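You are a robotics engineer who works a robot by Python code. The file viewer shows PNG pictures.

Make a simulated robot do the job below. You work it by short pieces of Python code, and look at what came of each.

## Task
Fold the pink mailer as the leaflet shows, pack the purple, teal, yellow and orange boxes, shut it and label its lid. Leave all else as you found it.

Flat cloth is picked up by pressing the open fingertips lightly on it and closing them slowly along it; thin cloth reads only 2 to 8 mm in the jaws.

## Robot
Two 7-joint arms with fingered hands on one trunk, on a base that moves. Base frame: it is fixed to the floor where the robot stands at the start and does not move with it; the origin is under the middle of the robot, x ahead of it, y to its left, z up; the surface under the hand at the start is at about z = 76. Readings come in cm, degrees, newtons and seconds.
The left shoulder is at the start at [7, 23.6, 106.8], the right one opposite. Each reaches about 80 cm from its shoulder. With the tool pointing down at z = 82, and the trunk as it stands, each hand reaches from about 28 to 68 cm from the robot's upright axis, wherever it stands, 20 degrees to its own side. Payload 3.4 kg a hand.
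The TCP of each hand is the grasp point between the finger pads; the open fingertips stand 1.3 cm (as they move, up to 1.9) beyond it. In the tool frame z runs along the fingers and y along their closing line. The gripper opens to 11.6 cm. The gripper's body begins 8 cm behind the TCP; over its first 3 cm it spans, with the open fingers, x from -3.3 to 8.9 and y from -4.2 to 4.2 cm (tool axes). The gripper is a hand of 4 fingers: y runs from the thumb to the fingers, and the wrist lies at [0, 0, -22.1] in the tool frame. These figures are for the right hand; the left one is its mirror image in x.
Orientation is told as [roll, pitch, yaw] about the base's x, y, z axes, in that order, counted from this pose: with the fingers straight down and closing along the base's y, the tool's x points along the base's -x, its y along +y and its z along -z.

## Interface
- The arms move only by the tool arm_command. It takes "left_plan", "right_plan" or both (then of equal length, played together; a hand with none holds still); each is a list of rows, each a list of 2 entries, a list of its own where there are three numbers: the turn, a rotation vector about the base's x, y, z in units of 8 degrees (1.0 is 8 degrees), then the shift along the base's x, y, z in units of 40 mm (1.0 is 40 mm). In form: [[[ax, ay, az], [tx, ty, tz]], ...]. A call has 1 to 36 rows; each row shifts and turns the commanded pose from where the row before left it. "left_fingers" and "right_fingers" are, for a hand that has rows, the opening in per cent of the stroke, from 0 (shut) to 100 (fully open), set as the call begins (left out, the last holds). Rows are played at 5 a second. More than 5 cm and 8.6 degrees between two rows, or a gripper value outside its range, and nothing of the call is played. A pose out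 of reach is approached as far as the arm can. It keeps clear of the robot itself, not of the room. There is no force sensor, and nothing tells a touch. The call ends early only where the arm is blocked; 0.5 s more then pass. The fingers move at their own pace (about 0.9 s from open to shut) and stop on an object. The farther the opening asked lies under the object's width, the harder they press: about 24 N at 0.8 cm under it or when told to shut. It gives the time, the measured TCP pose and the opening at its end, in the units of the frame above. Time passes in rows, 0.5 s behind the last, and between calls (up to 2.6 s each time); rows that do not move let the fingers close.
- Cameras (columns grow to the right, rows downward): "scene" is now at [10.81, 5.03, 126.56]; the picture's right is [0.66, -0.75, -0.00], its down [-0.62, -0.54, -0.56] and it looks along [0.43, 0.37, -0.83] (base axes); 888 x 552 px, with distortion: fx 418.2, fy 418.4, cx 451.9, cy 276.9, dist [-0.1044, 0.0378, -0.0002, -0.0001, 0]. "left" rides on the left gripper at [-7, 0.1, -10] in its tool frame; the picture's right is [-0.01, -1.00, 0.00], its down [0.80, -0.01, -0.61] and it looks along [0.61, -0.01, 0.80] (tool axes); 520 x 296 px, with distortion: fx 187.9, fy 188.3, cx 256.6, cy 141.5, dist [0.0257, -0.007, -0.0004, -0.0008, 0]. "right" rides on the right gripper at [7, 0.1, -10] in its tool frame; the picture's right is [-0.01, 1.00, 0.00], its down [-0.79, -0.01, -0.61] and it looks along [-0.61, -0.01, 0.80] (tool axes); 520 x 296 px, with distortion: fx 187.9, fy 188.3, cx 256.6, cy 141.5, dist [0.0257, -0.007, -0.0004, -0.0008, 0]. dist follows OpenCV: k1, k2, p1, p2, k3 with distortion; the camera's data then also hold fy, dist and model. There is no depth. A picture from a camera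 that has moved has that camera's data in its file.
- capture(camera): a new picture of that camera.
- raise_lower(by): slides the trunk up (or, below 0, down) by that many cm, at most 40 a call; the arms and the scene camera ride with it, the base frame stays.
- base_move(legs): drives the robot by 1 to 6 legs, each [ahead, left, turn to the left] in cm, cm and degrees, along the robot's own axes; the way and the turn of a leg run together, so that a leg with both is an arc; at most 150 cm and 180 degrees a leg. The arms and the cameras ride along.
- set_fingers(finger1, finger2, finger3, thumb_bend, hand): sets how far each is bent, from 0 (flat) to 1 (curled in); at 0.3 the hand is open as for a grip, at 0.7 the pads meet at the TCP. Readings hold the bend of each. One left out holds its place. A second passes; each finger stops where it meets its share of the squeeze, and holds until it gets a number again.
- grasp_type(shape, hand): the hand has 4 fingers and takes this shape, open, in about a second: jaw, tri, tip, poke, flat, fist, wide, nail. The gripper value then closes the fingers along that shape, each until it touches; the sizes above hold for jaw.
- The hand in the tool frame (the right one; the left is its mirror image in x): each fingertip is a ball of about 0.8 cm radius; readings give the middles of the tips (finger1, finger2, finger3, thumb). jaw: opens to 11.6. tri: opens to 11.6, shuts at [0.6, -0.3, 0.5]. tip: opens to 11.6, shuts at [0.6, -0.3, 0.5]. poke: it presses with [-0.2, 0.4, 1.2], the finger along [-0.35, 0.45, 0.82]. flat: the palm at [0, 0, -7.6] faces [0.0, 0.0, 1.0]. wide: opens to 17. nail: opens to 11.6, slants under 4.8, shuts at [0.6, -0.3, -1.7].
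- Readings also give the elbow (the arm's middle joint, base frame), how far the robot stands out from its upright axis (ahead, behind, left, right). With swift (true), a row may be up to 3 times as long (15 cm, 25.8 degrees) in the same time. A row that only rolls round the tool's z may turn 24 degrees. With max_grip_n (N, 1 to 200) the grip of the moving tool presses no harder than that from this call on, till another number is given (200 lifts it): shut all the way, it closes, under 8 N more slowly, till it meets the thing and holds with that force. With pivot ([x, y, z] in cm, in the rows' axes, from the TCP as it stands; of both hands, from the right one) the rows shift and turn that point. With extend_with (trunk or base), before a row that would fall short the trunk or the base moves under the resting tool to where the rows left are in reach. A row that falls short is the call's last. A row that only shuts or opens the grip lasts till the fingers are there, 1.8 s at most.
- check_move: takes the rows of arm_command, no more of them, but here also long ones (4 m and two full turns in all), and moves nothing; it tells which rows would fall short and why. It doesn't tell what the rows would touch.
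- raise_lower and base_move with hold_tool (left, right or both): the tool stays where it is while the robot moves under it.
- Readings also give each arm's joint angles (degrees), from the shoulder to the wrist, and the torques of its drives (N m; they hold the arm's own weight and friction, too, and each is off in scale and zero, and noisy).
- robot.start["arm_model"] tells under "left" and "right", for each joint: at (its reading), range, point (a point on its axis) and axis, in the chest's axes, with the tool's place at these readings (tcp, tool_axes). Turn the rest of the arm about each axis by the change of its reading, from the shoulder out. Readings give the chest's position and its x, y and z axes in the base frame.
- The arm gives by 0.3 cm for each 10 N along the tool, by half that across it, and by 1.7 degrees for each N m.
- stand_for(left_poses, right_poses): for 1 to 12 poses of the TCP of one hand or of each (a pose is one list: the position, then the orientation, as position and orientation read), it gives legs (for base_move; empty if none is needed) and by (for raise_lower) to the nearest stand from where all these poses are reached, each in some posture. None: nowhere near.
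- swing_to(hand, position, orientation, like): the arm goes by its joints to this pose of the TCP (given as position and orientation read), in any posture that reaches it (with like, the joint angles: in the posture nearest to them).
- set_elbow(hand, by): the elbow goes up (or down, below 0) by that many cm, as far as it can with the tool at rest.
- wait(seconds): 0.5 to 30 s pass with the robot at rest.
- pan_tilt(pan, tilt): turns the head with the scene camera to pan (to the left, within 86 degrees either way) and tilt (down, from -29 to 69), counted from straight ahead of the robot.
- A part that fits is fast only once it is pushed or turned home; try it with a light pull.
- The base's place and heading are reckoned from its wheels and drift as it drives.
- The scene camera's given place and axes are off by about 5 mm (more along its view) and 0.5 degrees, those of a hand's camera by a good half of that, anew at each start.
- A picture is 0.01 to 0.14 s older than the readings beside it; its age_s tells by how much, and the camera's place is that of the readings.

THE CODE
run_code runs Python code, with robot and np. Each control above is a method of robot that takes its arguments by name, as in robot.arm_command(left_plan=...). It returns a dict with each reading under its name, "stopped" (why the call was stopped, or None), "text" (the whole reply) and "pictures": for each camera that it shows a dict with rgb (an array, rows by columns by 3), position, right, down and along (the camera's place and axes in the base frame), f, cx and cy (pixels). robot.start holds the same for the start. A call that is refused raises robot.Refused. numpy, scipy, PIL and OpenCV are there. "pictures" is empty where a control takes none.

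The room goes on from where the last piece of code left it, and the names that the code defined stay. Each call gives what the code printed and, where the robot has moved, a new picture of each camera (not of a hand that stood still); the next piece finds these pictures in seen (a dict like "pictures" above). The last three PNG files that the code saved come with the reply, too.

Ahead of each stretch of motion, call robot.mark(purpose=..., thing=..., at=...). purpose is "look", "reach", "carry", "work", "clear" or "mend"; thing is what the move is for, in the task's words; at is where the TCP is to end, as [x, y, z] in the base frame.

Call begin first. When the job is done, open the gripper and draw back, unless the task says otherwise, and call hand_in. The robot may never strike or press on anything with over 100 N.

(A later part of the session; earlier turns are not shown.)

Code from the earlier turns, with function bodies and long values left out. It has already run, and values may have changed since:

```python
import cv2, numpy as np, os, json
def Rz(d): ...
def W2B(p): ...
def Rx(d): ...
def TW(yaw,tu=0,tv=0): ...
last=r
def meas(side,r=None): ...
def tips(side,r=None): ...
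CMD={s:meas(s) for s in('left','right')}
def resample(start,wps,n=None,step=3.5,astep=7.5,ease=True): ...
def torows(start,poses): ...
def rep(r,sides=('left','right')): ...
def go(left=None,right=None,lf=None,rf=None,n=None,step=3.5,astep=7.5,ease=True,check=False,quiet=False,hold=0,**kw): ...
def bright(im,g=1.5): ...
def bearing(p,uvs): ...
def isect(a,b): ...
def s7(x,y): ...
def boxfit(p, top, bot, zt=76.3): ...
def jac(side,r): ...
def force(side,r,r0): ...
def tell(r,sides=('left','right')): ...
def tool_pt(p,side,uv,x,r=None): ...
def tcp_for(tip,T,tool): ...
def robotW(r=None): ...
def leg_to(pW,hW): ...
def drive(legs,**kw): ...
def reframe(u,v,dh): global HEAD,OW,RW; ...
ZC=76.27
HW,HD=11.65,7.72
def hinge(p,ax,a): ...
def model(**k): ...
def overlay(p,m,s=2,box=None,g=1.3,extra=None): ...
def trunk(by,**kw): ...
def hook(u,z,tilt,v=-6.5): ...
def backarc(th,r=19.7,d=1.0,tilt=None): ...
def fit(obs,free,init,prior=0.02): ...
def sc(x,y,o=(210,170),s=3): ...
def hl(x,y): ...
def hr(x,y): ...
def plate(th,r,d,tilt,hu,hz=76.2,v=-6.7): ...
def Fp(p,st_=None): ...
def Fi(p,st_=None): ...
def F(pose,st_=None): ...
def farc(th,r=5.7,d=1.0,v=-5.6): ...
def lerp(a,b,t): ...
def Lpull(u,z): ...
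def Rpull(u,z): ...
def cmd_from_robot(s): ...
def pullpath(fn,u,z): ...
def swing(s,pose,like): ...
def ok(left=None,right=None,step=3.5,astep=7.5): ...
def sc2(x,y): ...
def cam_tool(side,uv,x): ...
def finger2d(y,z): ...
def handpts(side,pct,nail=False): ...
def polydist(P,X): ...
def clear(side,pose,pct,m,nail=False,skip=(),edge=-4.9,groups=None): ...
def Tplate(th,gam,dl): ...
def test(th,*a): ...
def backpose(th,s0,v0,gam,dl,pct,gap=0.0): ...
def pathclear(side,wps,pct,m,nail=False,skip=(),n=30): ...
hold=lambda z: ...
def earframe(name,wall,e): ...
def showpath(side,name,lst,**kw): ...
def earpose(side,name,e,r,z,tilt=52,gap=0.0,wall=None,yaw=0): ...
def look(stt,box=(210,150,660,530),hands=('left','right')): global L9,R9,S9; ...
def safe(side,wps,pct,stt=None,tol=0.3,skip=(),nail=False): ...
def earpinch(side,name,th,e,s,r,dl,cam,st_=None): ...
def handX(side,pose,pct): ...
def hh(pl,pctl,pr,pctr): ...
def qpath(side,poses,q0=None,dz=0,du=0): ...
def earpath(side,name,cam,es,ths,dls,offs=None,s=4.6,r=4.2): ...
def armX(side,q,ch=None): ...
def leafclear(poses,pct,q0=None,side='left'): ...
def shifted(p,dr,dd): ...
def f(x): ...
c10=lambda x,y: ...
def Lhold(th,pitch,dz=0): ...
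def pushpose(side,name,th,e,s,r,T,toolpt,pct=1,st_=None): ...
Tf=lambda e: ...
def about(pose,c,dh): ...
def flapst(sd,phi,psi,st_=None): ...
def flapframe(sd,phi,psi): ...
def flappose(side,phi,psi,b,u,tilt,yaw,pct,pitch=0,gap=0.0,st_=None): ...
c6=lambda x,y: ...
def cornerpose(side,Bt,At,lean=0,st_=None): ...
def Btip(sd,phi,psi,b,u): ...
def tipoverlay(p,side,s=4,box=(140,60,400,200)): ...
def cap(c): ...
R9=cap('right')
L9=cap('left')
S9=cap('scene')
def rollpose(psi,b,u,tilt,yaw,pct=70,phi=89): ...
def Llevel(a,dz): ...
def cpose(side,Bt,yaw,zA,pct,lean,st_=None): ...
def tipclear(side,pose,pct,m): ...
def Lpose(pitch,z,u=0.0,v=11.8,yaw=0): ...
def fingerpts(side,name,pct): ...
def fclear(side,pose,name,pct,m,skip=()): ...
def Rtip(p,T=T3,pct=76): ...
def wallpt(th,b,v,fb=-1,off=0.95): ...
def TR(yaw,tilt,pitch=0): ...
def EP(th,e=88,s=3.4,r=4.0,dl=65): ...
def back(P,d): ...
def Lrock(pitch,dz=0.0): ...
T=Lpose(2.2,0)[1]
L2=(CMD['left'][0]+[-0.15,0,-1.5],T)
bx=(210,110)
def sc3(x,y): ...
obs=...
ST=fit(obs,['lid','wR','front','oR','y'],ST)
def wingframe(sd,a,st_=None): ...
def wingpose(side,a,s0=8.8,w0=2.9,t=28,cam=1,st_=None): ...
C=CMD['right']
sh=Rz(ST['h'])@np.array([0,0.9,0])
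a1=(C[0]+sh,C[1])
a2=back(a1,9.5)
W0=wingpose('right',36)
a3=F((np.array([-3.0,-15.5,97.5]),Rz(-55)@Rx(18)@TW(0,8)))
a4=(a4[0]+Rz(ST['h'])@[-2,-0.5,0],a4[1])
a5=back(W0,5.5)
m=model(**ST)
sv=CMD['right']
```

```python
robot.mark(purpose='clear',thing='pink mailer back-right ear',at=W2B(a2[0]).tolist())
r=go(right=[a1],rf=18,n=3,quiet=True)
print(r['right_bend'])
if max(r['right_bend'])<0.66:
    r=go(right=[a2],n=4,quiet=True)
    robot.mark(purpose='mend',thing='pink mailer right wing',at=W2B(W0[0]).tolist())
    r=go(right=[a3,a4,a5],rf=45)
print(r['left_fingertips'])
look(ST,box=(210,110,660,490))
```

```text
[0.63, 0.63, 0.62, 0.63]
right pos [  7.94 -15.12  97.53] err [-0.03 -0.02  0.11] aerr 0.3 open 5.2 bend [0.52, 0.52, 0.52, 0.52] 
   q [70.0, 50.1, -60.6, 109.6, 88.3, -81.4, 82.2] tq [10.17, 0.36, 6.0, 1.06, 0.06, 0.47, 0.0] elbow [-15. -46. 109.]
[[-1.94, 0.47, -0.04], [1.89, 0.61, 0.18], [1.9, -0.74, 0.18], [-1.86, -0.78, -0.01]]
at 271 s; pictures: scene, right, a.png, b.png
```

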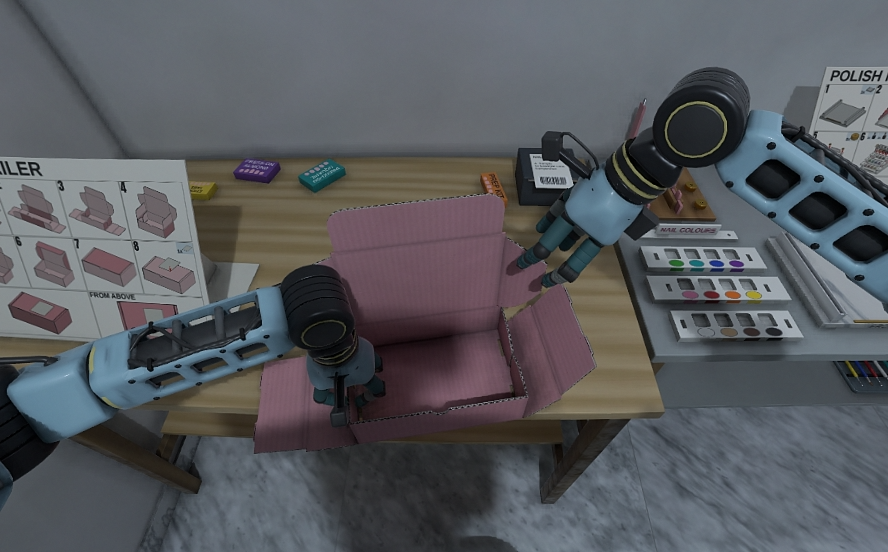

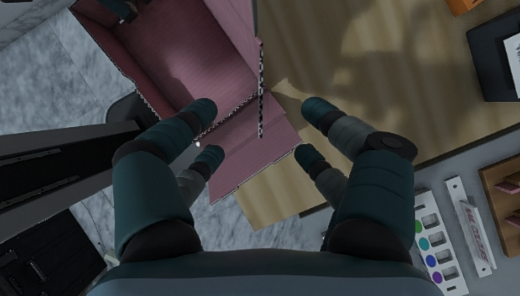

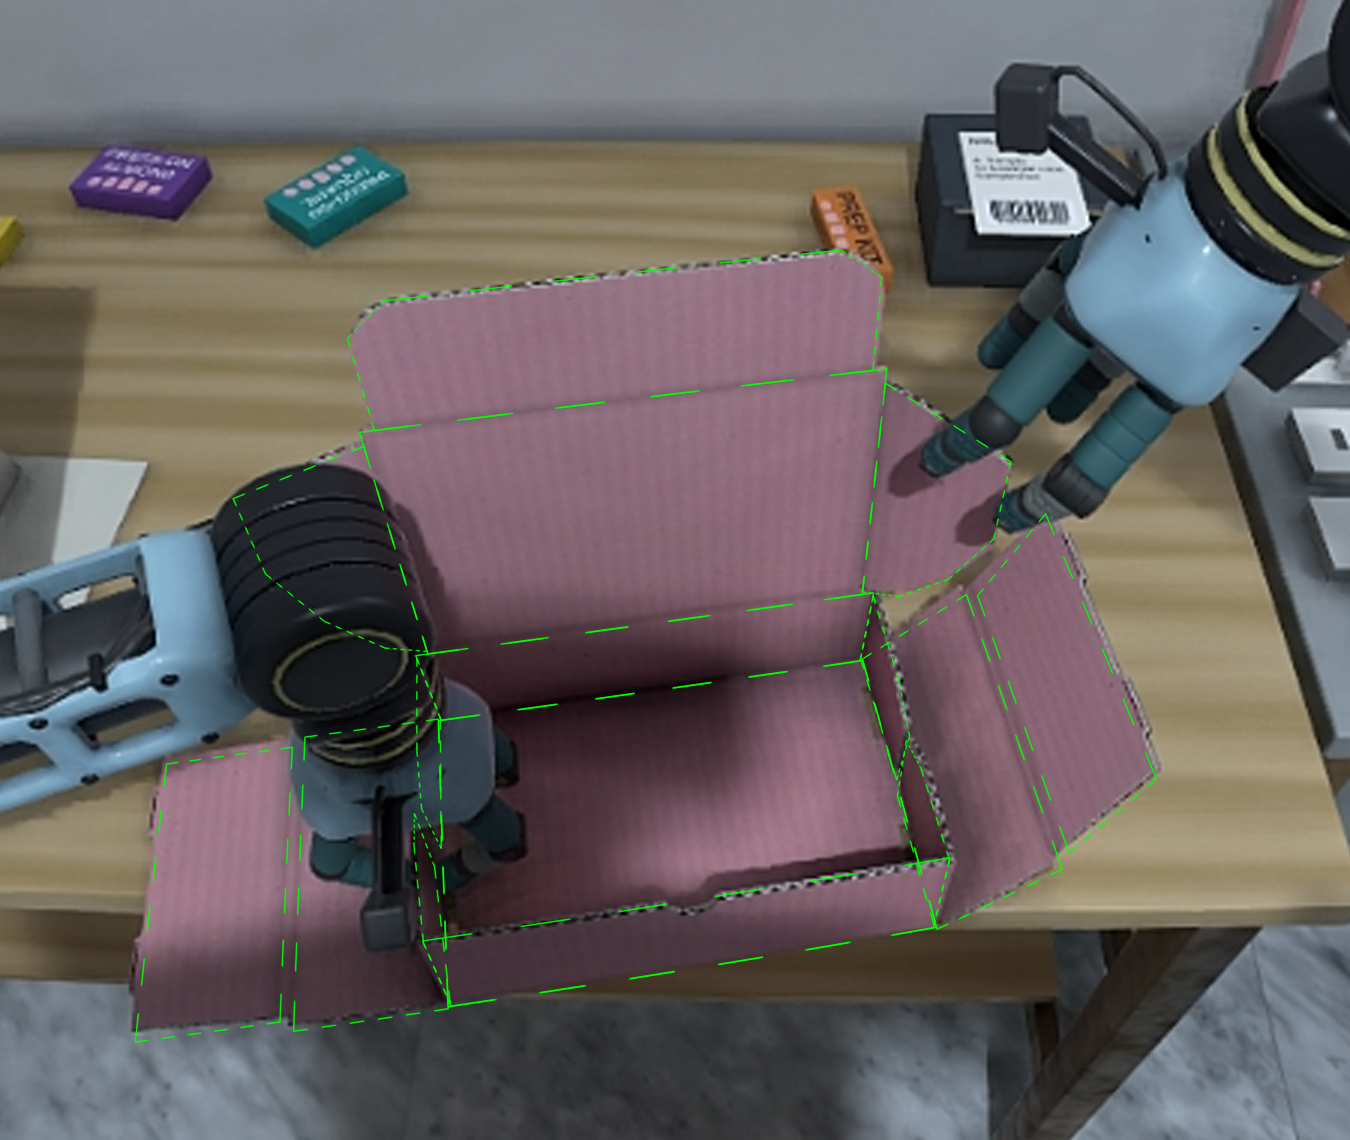

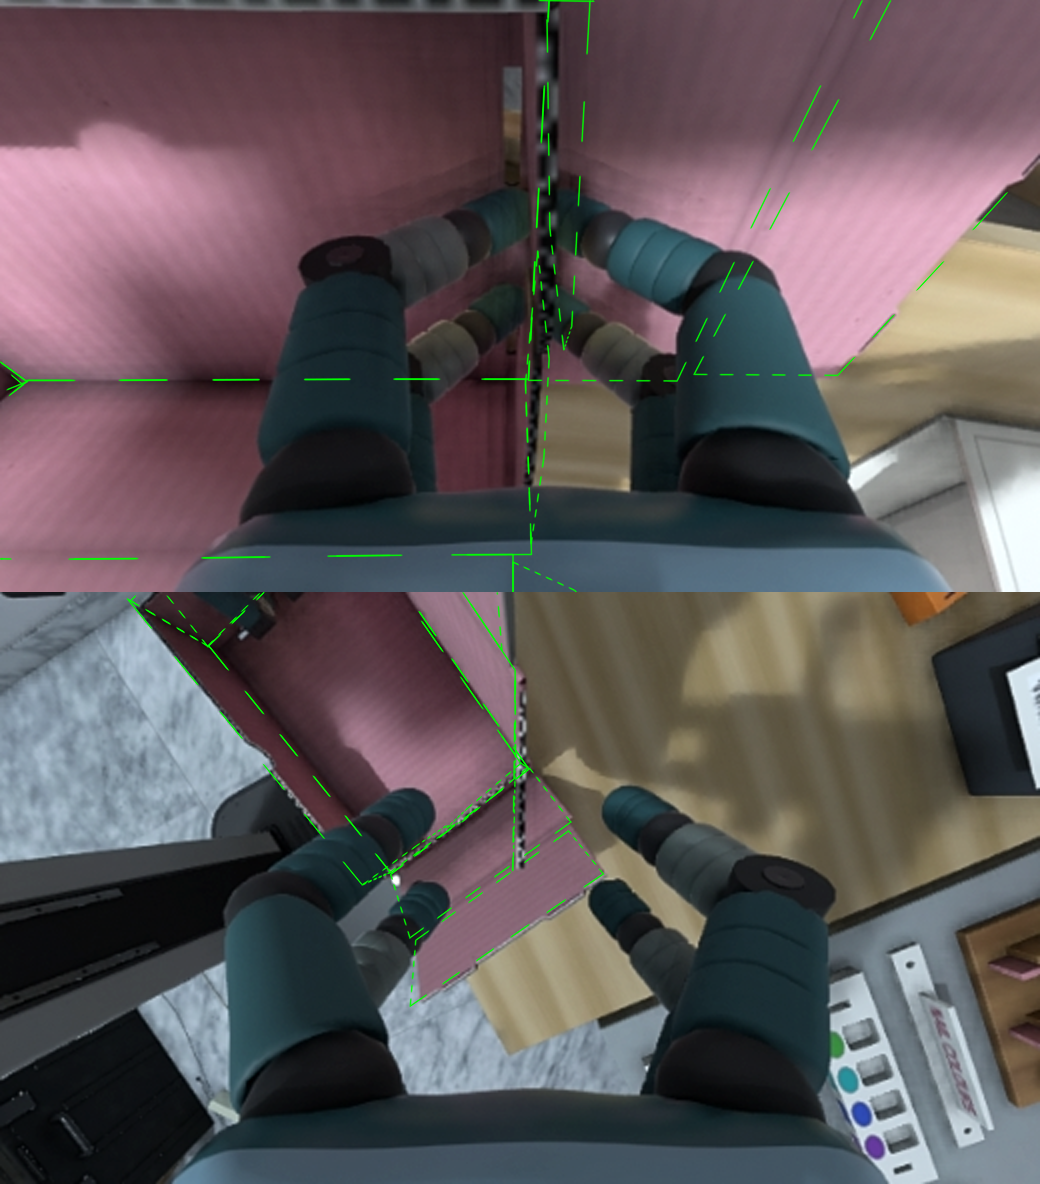

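```python
W0=wingpose('right',36)
rot=[wingpose('right',a,st_={**ST,'lid':l}) for a,l in((26,-8),(16,-9),(6,-10.5),(-4,-12),(-14,-13))]
if ok(right=[W0]+rot):
    r=go(right=[W0],n=4,quiet=True)
    r=go(right=[],rf=0,n=3,quiet=True)
    print(r['right_bend'],r['right_fingertips']);rb=r
    r=go(right=rot,n=10)
    print(r['right_fingertips'],r['left_fingertips'])
    look({**ST,'wR':-14,'lid':-13},box=(210,110,660,490))
```

```text
[0.7, 0.7, 0.72, 0.71] [[1.92, 0.86, 0.38], [-1.91, 0.95, 0.46], [-1.9, -0.41, 0.28], [1.85, -0.32, 0.3]]
right pos [ 12.42 -12.83  92.3 ] err [ 0.07 -0.16  0.12] aerr 0.4 open 0.03 bend [0.7, 0.7, 0.72, 0.71] 
   q [73.9, 22.5, -64.2, 58.4, 98.4, -100.6, 14.9] tq [14.59, -0.96, 5.02, 2.6, 0.9, 0.44, 0.03] elbow [ -8. -35. 108.]
[[1.92, 0.86, 0.38], [-1.9, 0.8, 0.27], [-1.9, -0.41, 0.28], [1.85, -0.32, 0.3]] [[-1.93, 0.61, 0.0], [1.89, 0.61, 0.18], [1.9, -0.74, 0.18], [-1.86, -0.78, -0.01]]
at 278 s; pictures: scene, right, a.png, b.png
```

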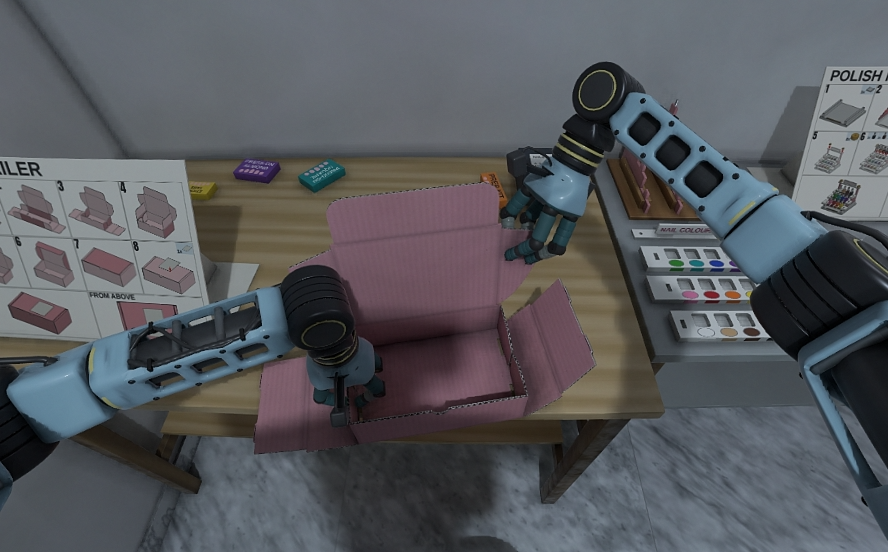

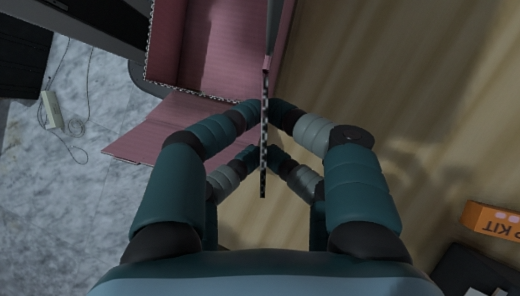

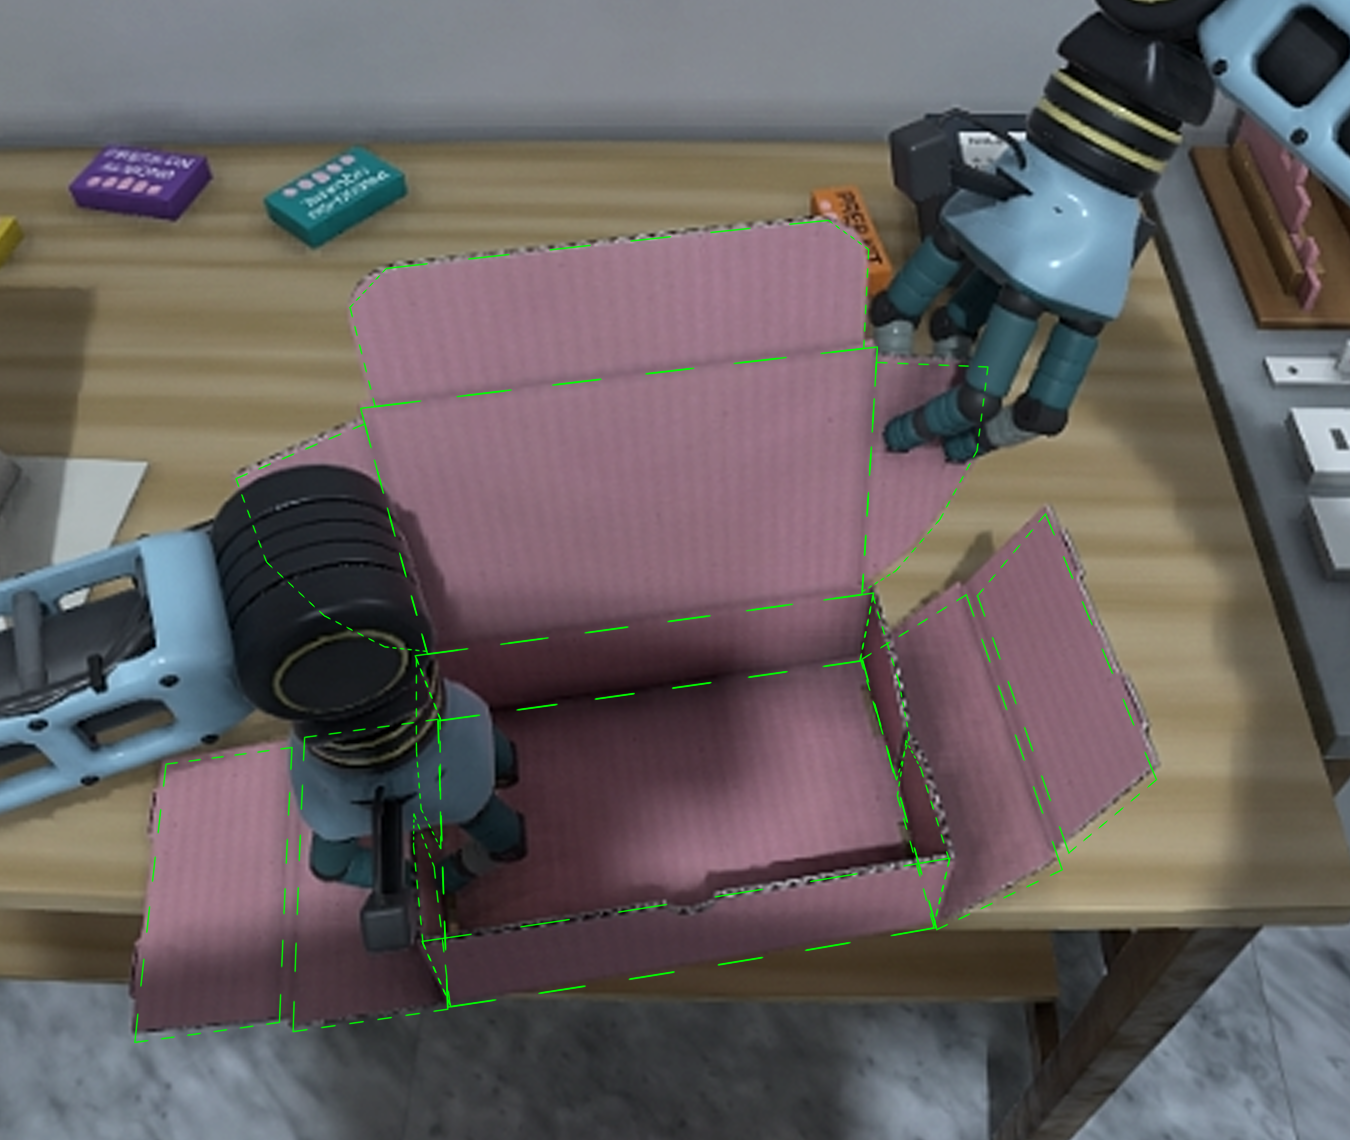

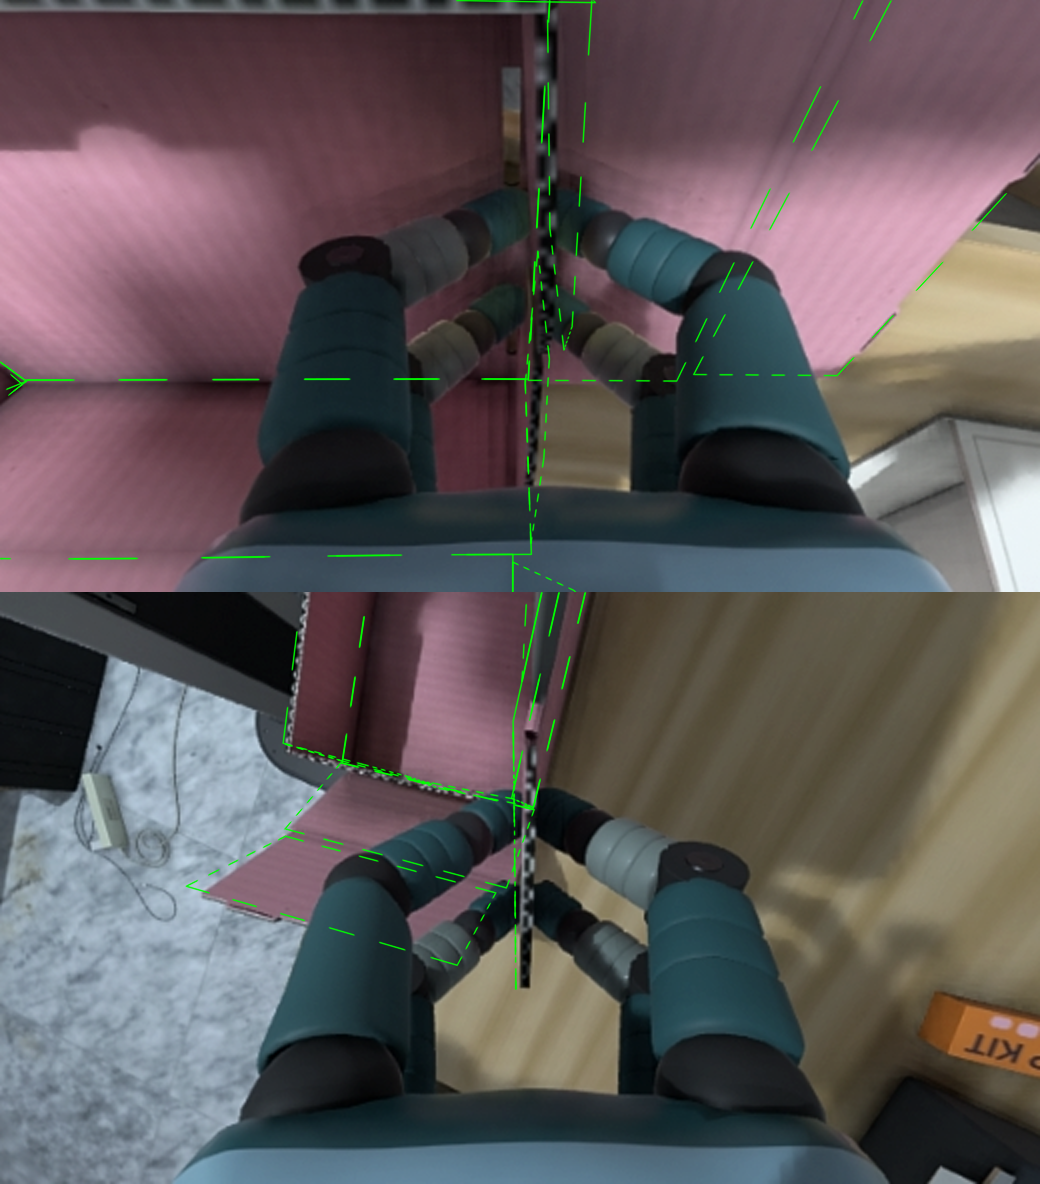

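```python
rot=[wingpose('right',a,st_={**ST,'lid':l}) for a,l in((-21,-13.5),(-28,-14))]
print(qpath('right',rot))
if ok(right=rot):
    r=go(right=rot,n=4)
    print(r['right_fingertips'])
    r=go(right=[],rf=60,n=3,quiet=True)
    print(r['right_bend'])
    look({**ST,'wR':0,'lid':-10},box=(210,110,660,490))
```

```text
(array([[  76.44,   15.49,  -65.59,   46.38,   98.  , -104.46,    3.94],
       [  79.5 ,    8.12,  -67.19,   32.47,   96.93, -108.17,   -8.28]]), 0.0)
right pos [ 13.29 -12.44  92.04] err [ 0.16 -0.18  0.02] aerr 0.1 open 0.02 bend [0.7, 0.7, 0.72, 0.71] 
   q [79.0, 9.9, -66.4, 34.7, 96.7, -108.4, -7.7] tq [13.92, -1.86, 3.95, 2.32, 0.99, -0.01, -0.02] elbow [ -6. -29. 110.]
[[1.92, 0.86, 0.38], [-1.9, 0.8, 0.27], [-1.9, -0.41, 0.28], [1.85, -0.32, 0.3]]
[0.46, 0.46, 0.46, 0.46]
at 282 s; pictures: scene, right, a.png, b.png
```

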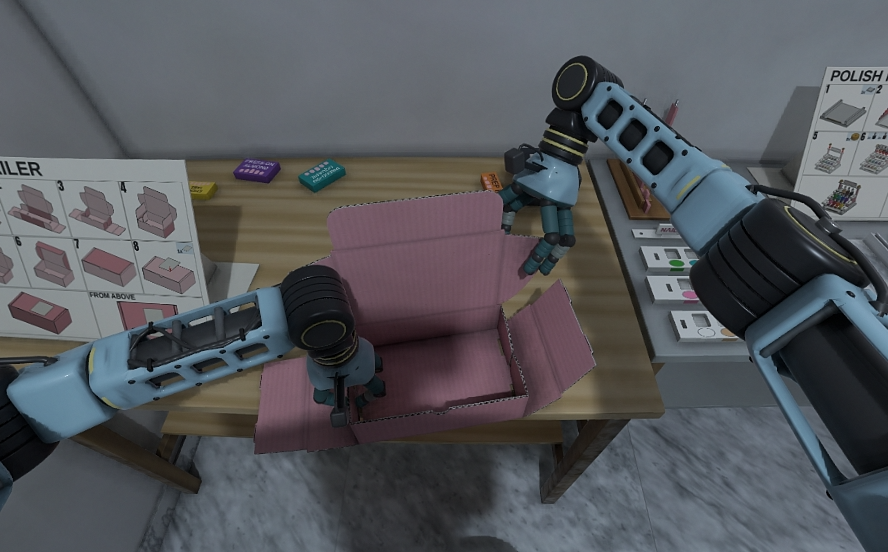

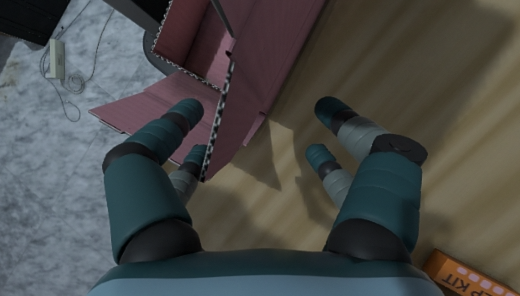

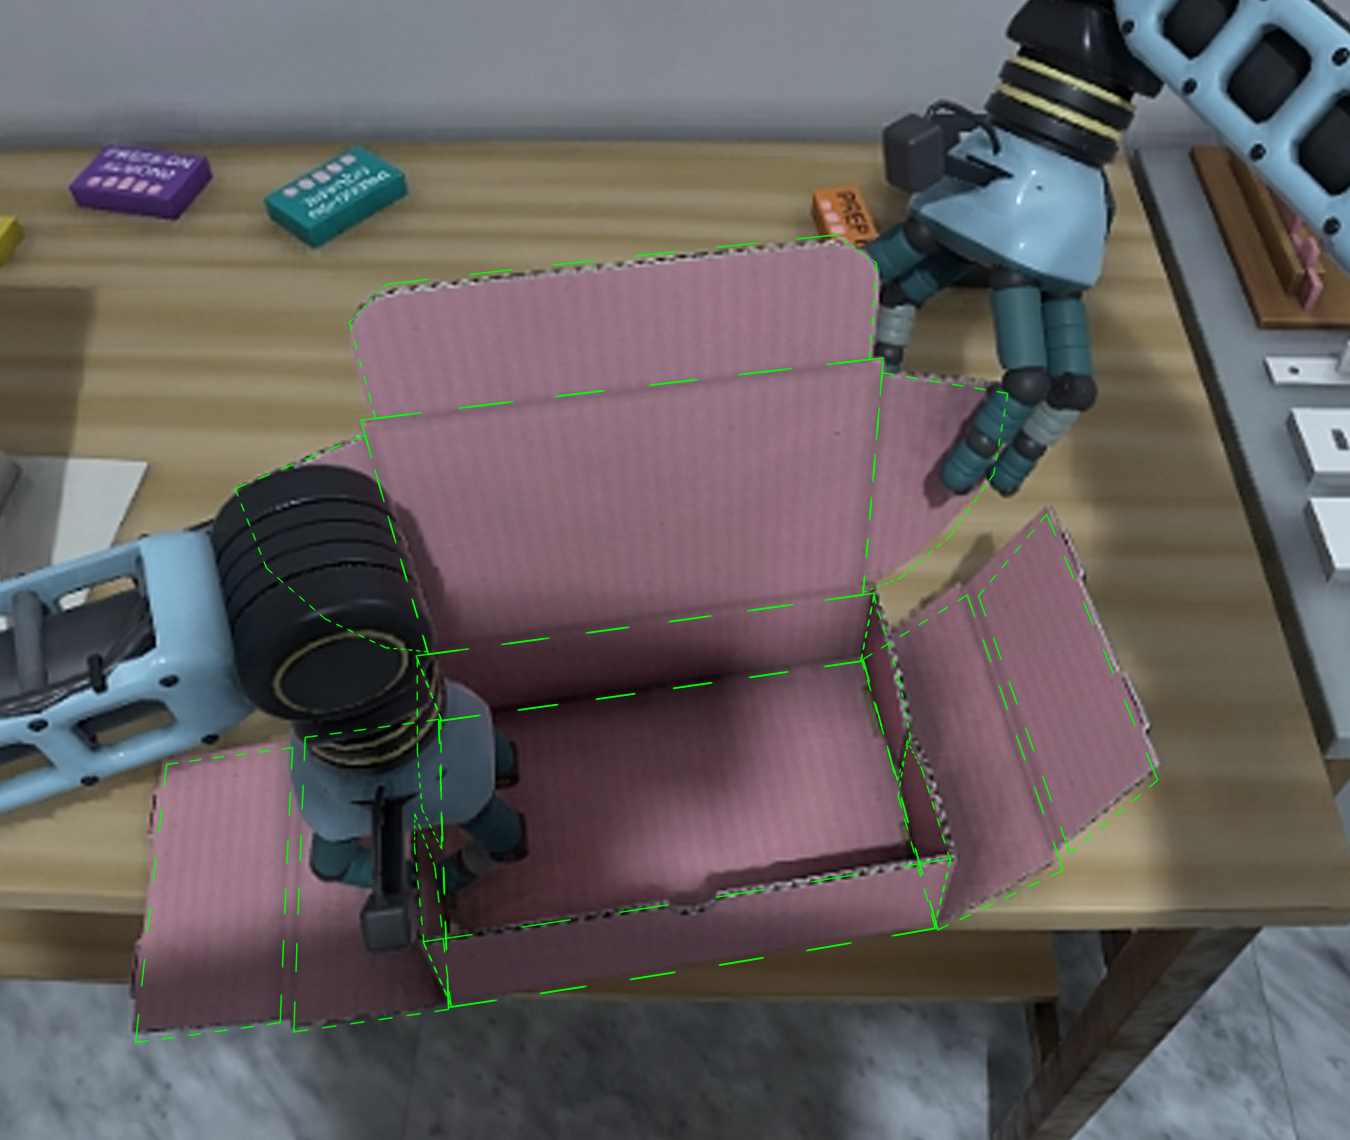

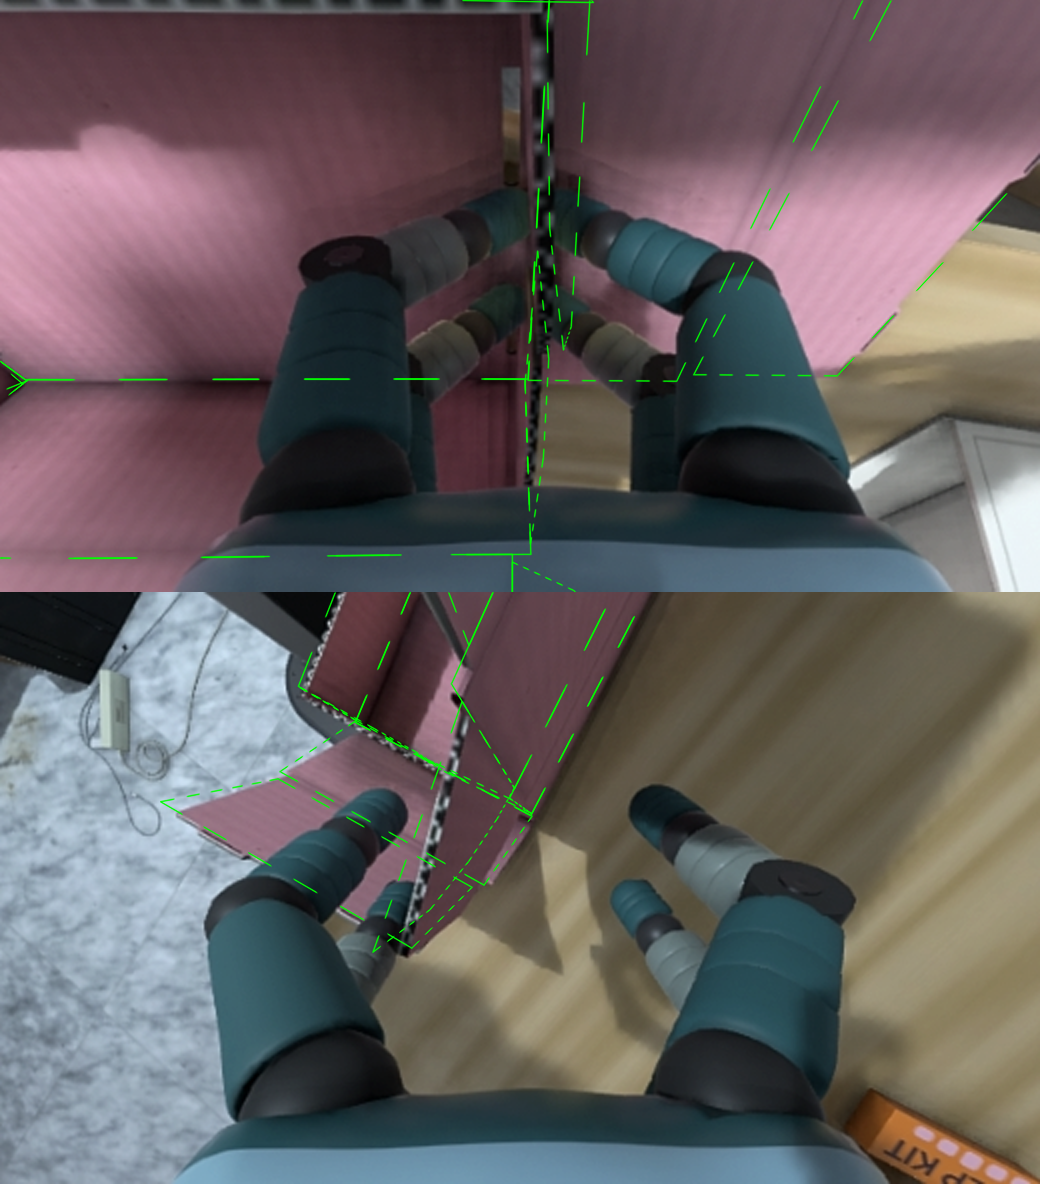

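```python
obs=[(S9,'lid',1,sc3(362,423)),(S9,'lid',2,sc3(883,359)),(R9,'wR',4,hr(404,955)),(S9,'iR',1,sc3(1160,765)),(S9,'iR',2,sc3(1050,508)),(S9,'oR',2,sc3(961,584)),(S9,'oR',1,sc3(1058,864)),(S9,'back',2,sc3(874,590)),(S9,'front',2,sc3(951,857)),(S9,'front',1,sc3(425,937)),(S9,'iL',1,sc3(133,1031)),(L9,'back',0,hl(520,381)),(R9,'iR',1,hr(177,817)),(R9,'front',2,hr(301,695))]
ST=fit(obs,['lid','wR','oR','iR','x','y','h'],{**ST,'wR':-4})
PC=38;yB=0.8+5.8*PC/100
def RP(phi,psi,b,tilt,sd='R',pct=None,u=0,pitch=0,st_=None):
    sg=1 if sd=='L' else -1;y=0.8+5.8*(pct or PC)/100
    T=Rx(-sg*tilt)@TW(180 if sd=='L' else 0,pitch);return F((tcp_for(Btip(sd,phi,psi,b,u),T,[0,y,0.65]),T),st_)
keys=[(43,26,5.0,48),(60,32,5.0,42),(75,39,4.9,36),(90,46,4.7,32),(90,60,4.5,30),(90,75,4.2,28),(90,90,4.0,25),(90,105,4.15,18),(90,120,4.6,11),(90,135,5.5,4)]
for k in keys:
    P=RP(*k);mm=model(**{**flapst('R',k[0],k[1]),'back':88,'front':88})
    print(k,Fi(P[0]).round(1),'A',Fi(P[0]+P[1]@[0,-yB,0.65]).round(1),'B',Fi(P[0]+P[1]@[0,yB,0.65]).round(1),{g:v for g,v in clear('right',P,PC,mm).items() if v[0]<1.5},hh(meas('left'),2,P,PC))
print(qpath('right',[RP(*k) for k in keys],q0=[60,50,-80,110,80,-60,-20])[0].round())
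print(np.round([Fi(p) for p in tips('right')],1),Fi(CMD['right'][0]))
```

```text
{'x': 1.0, 'tip': 0.0, 'back': 94, 'y': -0.6, 'h': 10.8, 'lid': -7.4, 'front': 94.9, 'eFL': 85, 'eFR': 89.2, 'eBR': 88, 'wR': -7.7, 'eBL': 88, 'oR': 40.9, 'sR': 12, 'iR': 12.0} res [1.6 0.5 3.2 1.6 0.2 1.4 1.4 1.5 3.  0.9 2.3 3.3 2.3 2.7]
(43, 26, 5.0, 48) [ -0.  -22.4  84.1] A [  0.  -23.9  81.4] B [ -0.  -19.9  85.9] {'tip+': (0.1, 'iR'), 'mid+': (0.3, 'iR')} 26.4
(60, 32, 5.0, 42) [ -0.  -18.8  86.5] A [ -0.  -20.6  84. ] B [ -0.  -16.2  88. ] {'tip+': (0.1, 'iR'), 'mid+': (0.6, 'iR')} 22.6
(75, 39, 4.9, 36) [  0.  -15.1  87.3] A [  0.  -17.2  85.1] B [  0.  -12.3  88.6] {'tip+': (0.2, 'iR'), 'mid+': (0.8, 'iR')} 18.8
(90, 46, 4.7, 32) [  0.  -11.6  86.8] A [  0.  -13.8  84.7] B [ 0.  -8.7 87.9] {'tip+': (0.2, 'iR'), 'mid+': (1.1, 'iR')} 15.2
(90, 60, 4.5, 30) [  0.  -10.8  86. ] A [  0.  -13.1  84. ] B [ 0.  -7.9 87. ] {'tip+': (0.2, 'iR'), 'mid+': (1.1, 'iR'), 'tip-': (0.8, 'oR')} 14.4
(90, 75, 4.2, 28) [ -0.  -10.4  85. ] A [ -0.  -12.7  83. ] B [-0.  -7.4 85.8] {'tip+': (0.2, 'iR'), 'mid+': (1.2, 'iR'), 'tip-': (0.2, 'oR'), 'mid-': (1.0, 'oR')} 13.9
(90, 90, 4.0, 25) [ -0.  -10.2  84. ] A [ -0.  -12.6  82.2] B [-0.  -7.2 84.7] {'tip+': (0.2, 'iR'), 'mid+': (1.1, 'iR'), 'tip-': (0.1, 'eBR'), 'mid-': (0.8, 'oR')} 13.7
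(90, 105, 4.15, 18) [ 0.  -9.9 83.2] A [ -0.  -12.6  81.7] B [ 0.  -6.9 83.6] {'tip+': (0.2, 'iR'), 'mid+': (1.1, 'iR'), 'tip-': (0.0, 'eBR'), 'mid-': (0.6, 'eBR')} 13.2
(90, 120, 4.6, 11) [ 0.  -9.7 82.2] A [ -0.  -12.5  81. ] B [ 0.  -6.6 82.2] {'tip+': (0.1, 'iR'), 'mid+': (1.0, 'iR'), 'tip-': (-0.1, 'eBR'), 'mid-': (0.4, 'eBR')} 12.3
(90, 135, 5.5, 4) [-0.  -9.5 80.8] A [  0.  -12.5  79.9] B [ 0.  -6.5 80.4] {'tip+': (0.1, 'iR'), 'mid+': (1.0, 'iR'), 'tip-': (-0.1, 'eBR'), 'mid-': (0.2, 'eBR')} 10.7
[[ 48.  57. -60.  87. 117. -74. -86.]
 [ 53.  57. -62.  97. 110. -72. -72.]
 [ 57.  53. -65. 102. 101. -72. -60.]
 [ 59.  47. -68. 104.  94. -72. -51.]
 [ 60.  46. -69. 104.  92. -73. -49.]
 [ 60.  44. -71. 104.  89. -73. -47.]
 [ 60.  43. -73. 104.  86. -74. -45.]
 [ 63.  39. -76. 103.  81. -78. -40.]
 [ 65.  35. -79. 102.  76. -82. -35.]
 [ 66.  30. -83. 100.  71. -85. -32.]]
[[ 12.7 -10.3  92. ]
 [ 14.  -13.2  90. ]
 [  6.6 -17.2  91.3]
 [  5.3 -14.3  93.3]] [  9.73 -13.72  92.02]
at 282 s; pictures: none, as the robot has not moved
```

```python
C=CMD['right'];Rh=Rz(ST['h'])
b1=(C[0]+Rh@[-0.6,-4.5,2.8],Rz(-12)@C[1]);b2=(C[0]+Rh@[-2.0,-10.5,3.0],Rz(-8)@C[1])
P0=RP(41,24,5.0,48);pre=(P0[0]+Rh@[0,-2.0,-0.6],P0[1])
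b3=F((np.array([3.0,-27,90.0]),Rz(-25)@Rx(40)@TW(0)))
m=model(**ST)
print(pathclear('right',[b1,b2],60,m))
sv=CMD['right'];CMD['right']=b2;print(pathclear('right',[b3,pre],55,m),pathclear('right',[b3,pre],38,m));CMD['right']=sv
print(qpath('right',[b1,b2,b3,pre])[0].round())
pm,_=meas('left');L3=(np.array([pm[0]+0.05,pm[1],77.8]),CMD['left'][1])
if ok(right=[b1,b2,b3,pre],left=[L3]):
    robot.mark(purpose='clear',thing='pink mailer right wing',at=W2B(b2[0]).tolist())
    r=go(right=[b1,b2],n=6,quiet=True)
    robot.mark(purpose='reach',thing='pink mailer right side wall',at=W2B(pre[0]).tolist())
    r=go(right=[b3,pre],left=[L3],rf=PC)
    print(r['left_fingertips'],np.round([Fi(p) for p in tips('left')],2))
    ST.update(back=88,front=88)
    look(ST,box=(210,110,660,490))
```

```text
{'tip-': (1.3, 'wR'), 'mid-': (1.2, 'wR')}
{'tip+': (0.9, 'iR'), 'mid+': (1.4, 'iR')} {}
[[  77.   22.  -63.   50.  100. -107.    7.]
 [  78.   27.  -63.   46.   99. -112.   -4.]
 [  49.   67.  -53.  100.  107.  -65.  -55.]
 [  43.   56.  -54.   83.  115.  -78.  -89.]]
left pos [-1.19 10.59 77.76] err [ 0.17  0.02 -0.04] aerr 0.4 open 0.0 bend [0.72, 0.71, 0.7, 0.66] 
   q [49.4, 44.0, -72.1, 115.1, 57.1, -90.9, -14.1] tq [11.71, 1.71, 4.46, 3.83, 0.03, -0.12, -0.09] elbow [-17.  37. 101.]
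right pos [  5.8  -25.04  83.04] err [ 0.13  0.02 -0.07] aerr 0.4 open 4.42 bend [0.55, 0.55, 0.55, 0.55] 
   q [42.6, 57.0, -53.0, 82.8, 115.8, -78.1, -89.6] tq [9.6, 5.09, 5.9, 2.09, 0.63, 0.0, 0.02] elbow [-20. -49. 103.]
[[-1.86, 0.65, 0.14], [1.89, 0.61, 0.18], [1.8, -0.76, 0.33], [-1.86, -0.78, -0.01]] [[-1.92 10.76 77.54]
 [ 1.83 10.78 77.65]
 [ 1.76 12.15 77.5 ]
 [-1.91 12.19 77.7 ]]
at 287 s; pictures: scene, right, left, a.png, b.png
```

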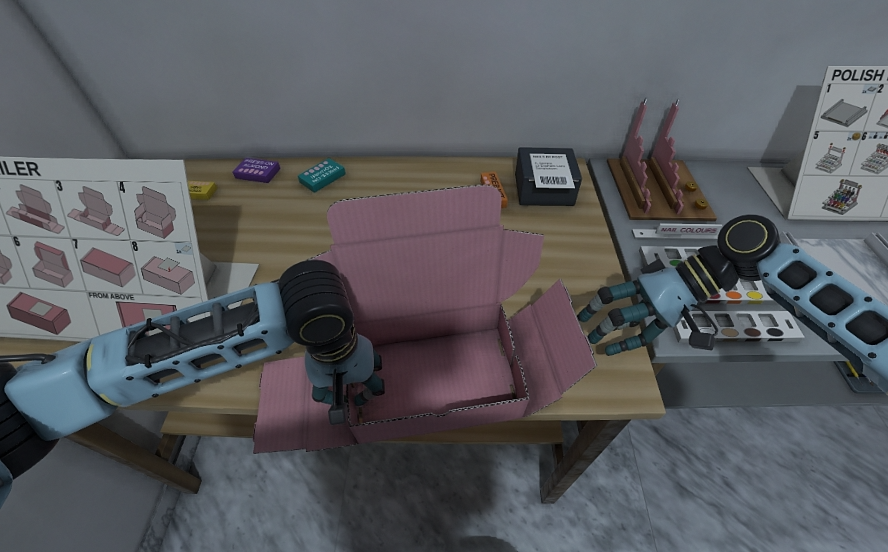

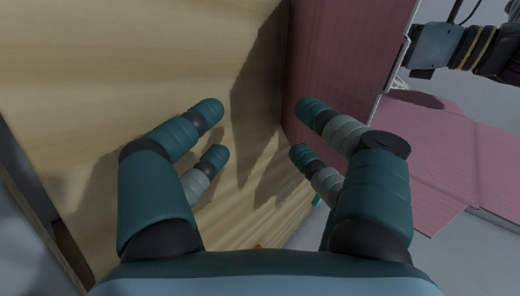

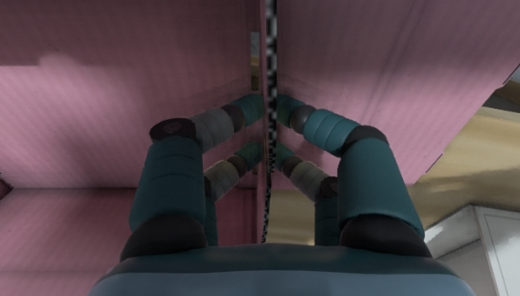

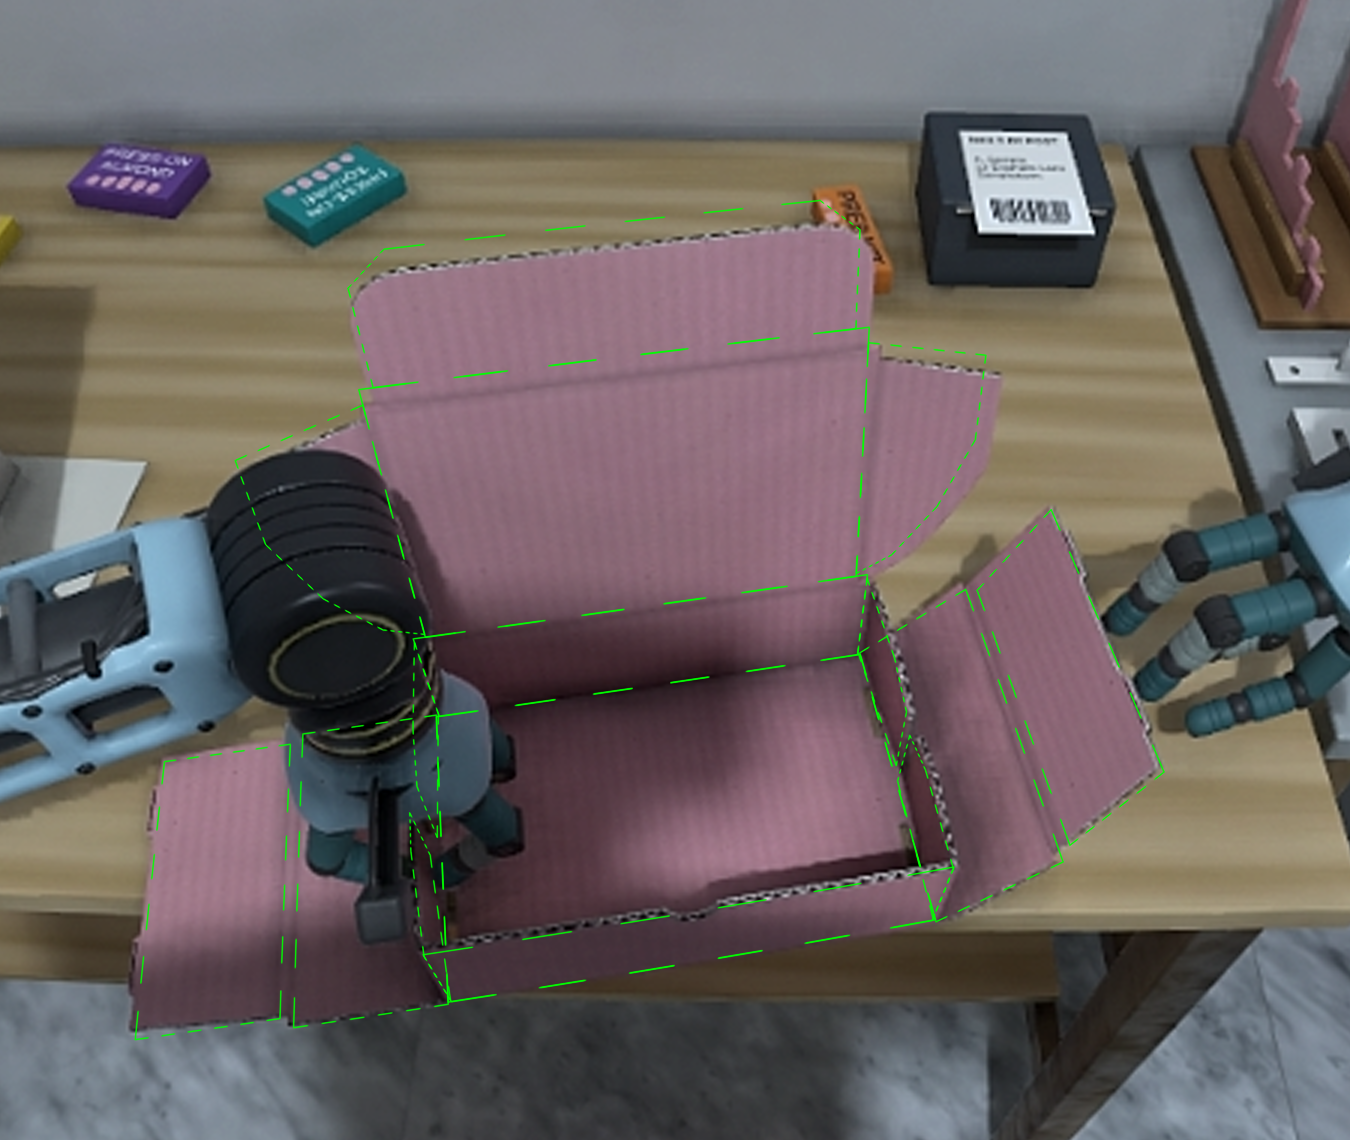

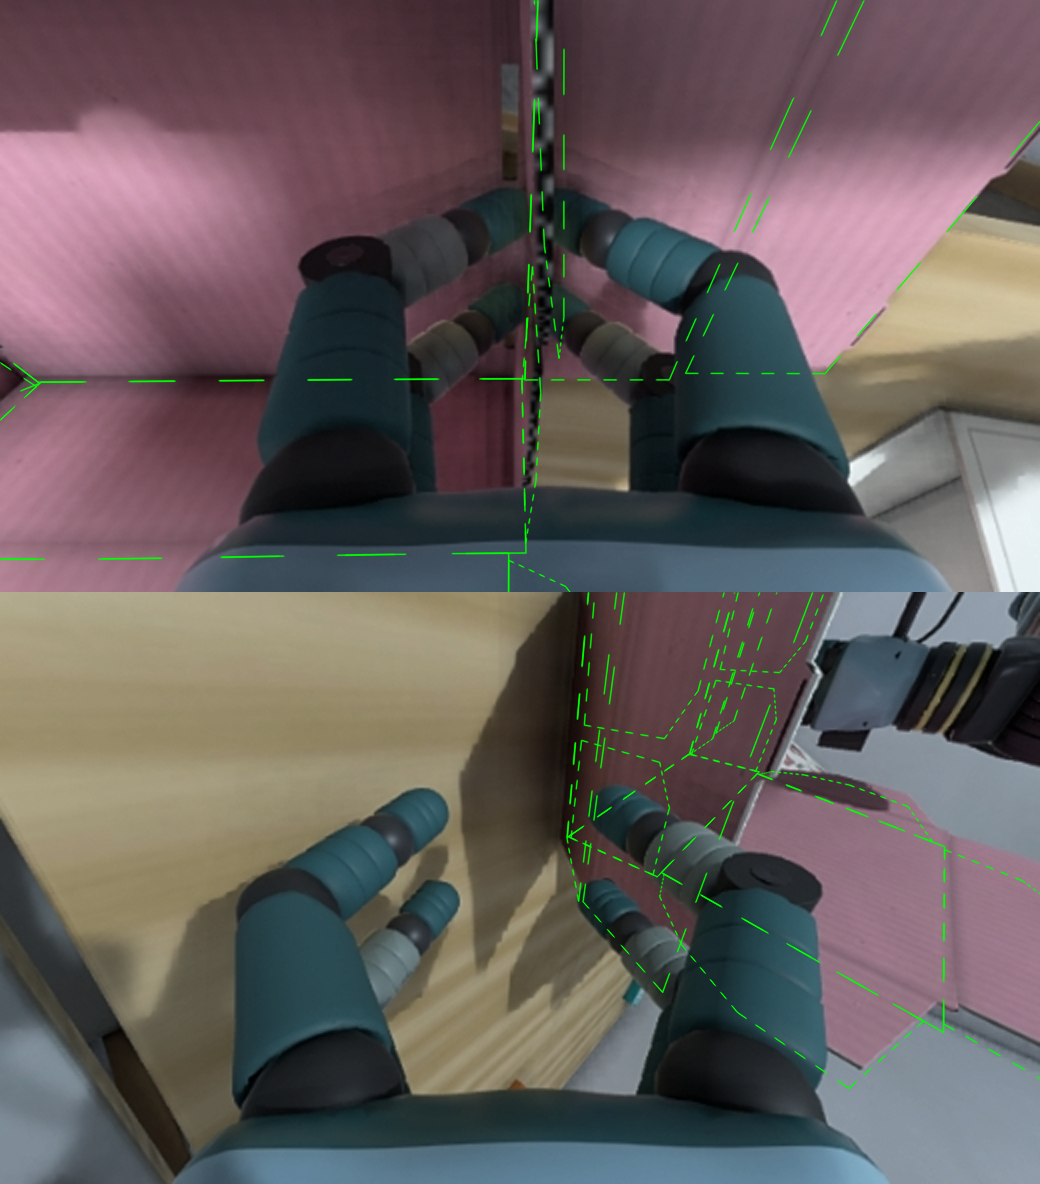

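```python
obs=[(S9,'lid',1,sc3(362,405)),(S9,'lid',2,sc3(880,344)),(S9,'iR',1,sc3(1162,768)),(S9,'iR',2,sc3(1052,508)),(S9,'oR',2,sc3(964,587)),(S9,'oR',1,sc3(1060,865)),(S9,'back',2,sc3(874,582)),(S9,'front',2,sc3(955,866)),(S9,'front',1,sc3(421,948)),(S9,'iL',1,sc3(131,1028)),(L9,'back',0,hl(514,376)),(S9,'front',3,sc3(939,922)),(S9,'front',0,sc3(448,1001))]
ST=fit(obs,['back','front','oR','x','y','h'],{**ST,'lid':-8})
ph1=[RP(41,24,5.0,48),RP(50,28,5.0,45)]+[RP(*k) for k in keys[1:5]]
L4=(CMD['left'][0]+[0,0,0.15],CMD['left'][1])
if ok(right=ph1):
    robot.mark(purpose='work',thing='pink mailer right side wall',at=W2B(ph1[-1][0]).tolist())
    r=go(right=ph1,left=[L4],n=15)
    print(r['left_fingertips'],np.round([Fi(p) for p in tips('right')],2))
    look(flapst('R',90,60),box=(210,110,660,490))
```

```text
{'x': 1.0, 'tip': 0.0, 'back': 91.5, 'y': -0.7, 'h': 10.2, 'lid': -8, 'front': 88.9, 'eFL': 85, 'eFR': 89.2, 'eBR': 88, 'wR': -7.7, 'eBL': 88, 'oR': 42.7, 'sR': 12, 'iR': 12.0} res [0.2 0.4 1.9 0.7 1.1 0.7 0.2 0.2 0.8 1.8 2.  1.9 1.2]
left pos [-1.18 10.7  77.91] err [ 0.19  0.13 -0.04] aerr 0.4 open 0.0 bend [0.72, 0.71, 0.7, 0.66] 
   q [49.5, 43.8, -72.1, 115.1, 57.1, -91.1, -14.1] tq [11.76, 0.27, 4.84, 4.7, 0.09, 0.39, -0.06] elbow [-17.  37. 101.]
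right pos [  2.88 -11.38  85.8 ] err [-0.04 -0.03 -0.22] aerr 0.4 open 4.36 bend [0.56, 0.55, 0.55, 0.55] 
   q [54.6, 46.3, -63.6, 106.2, 89.3, -74.9, -48.3] tq [10.49, -0.11, 5.28, 2.06, 0.5, 0.33, 0.05] elbow [-16. -45. 103.]
[[-1.86, 0.65, 0.14], [1.89, 0.61, 0.18], [1.8, -0.76, 0.33], [-1.89, -0.73, 0.07]] [[ -1.85  -8.17  86.87]
 [  1.84  -8.09  86.9 ]
 [  1.82 -13.19  83.75]
 [ -1.81 -13.17  83.86]]
at 290 s; pictures: scene, right, a.png, b.png
```

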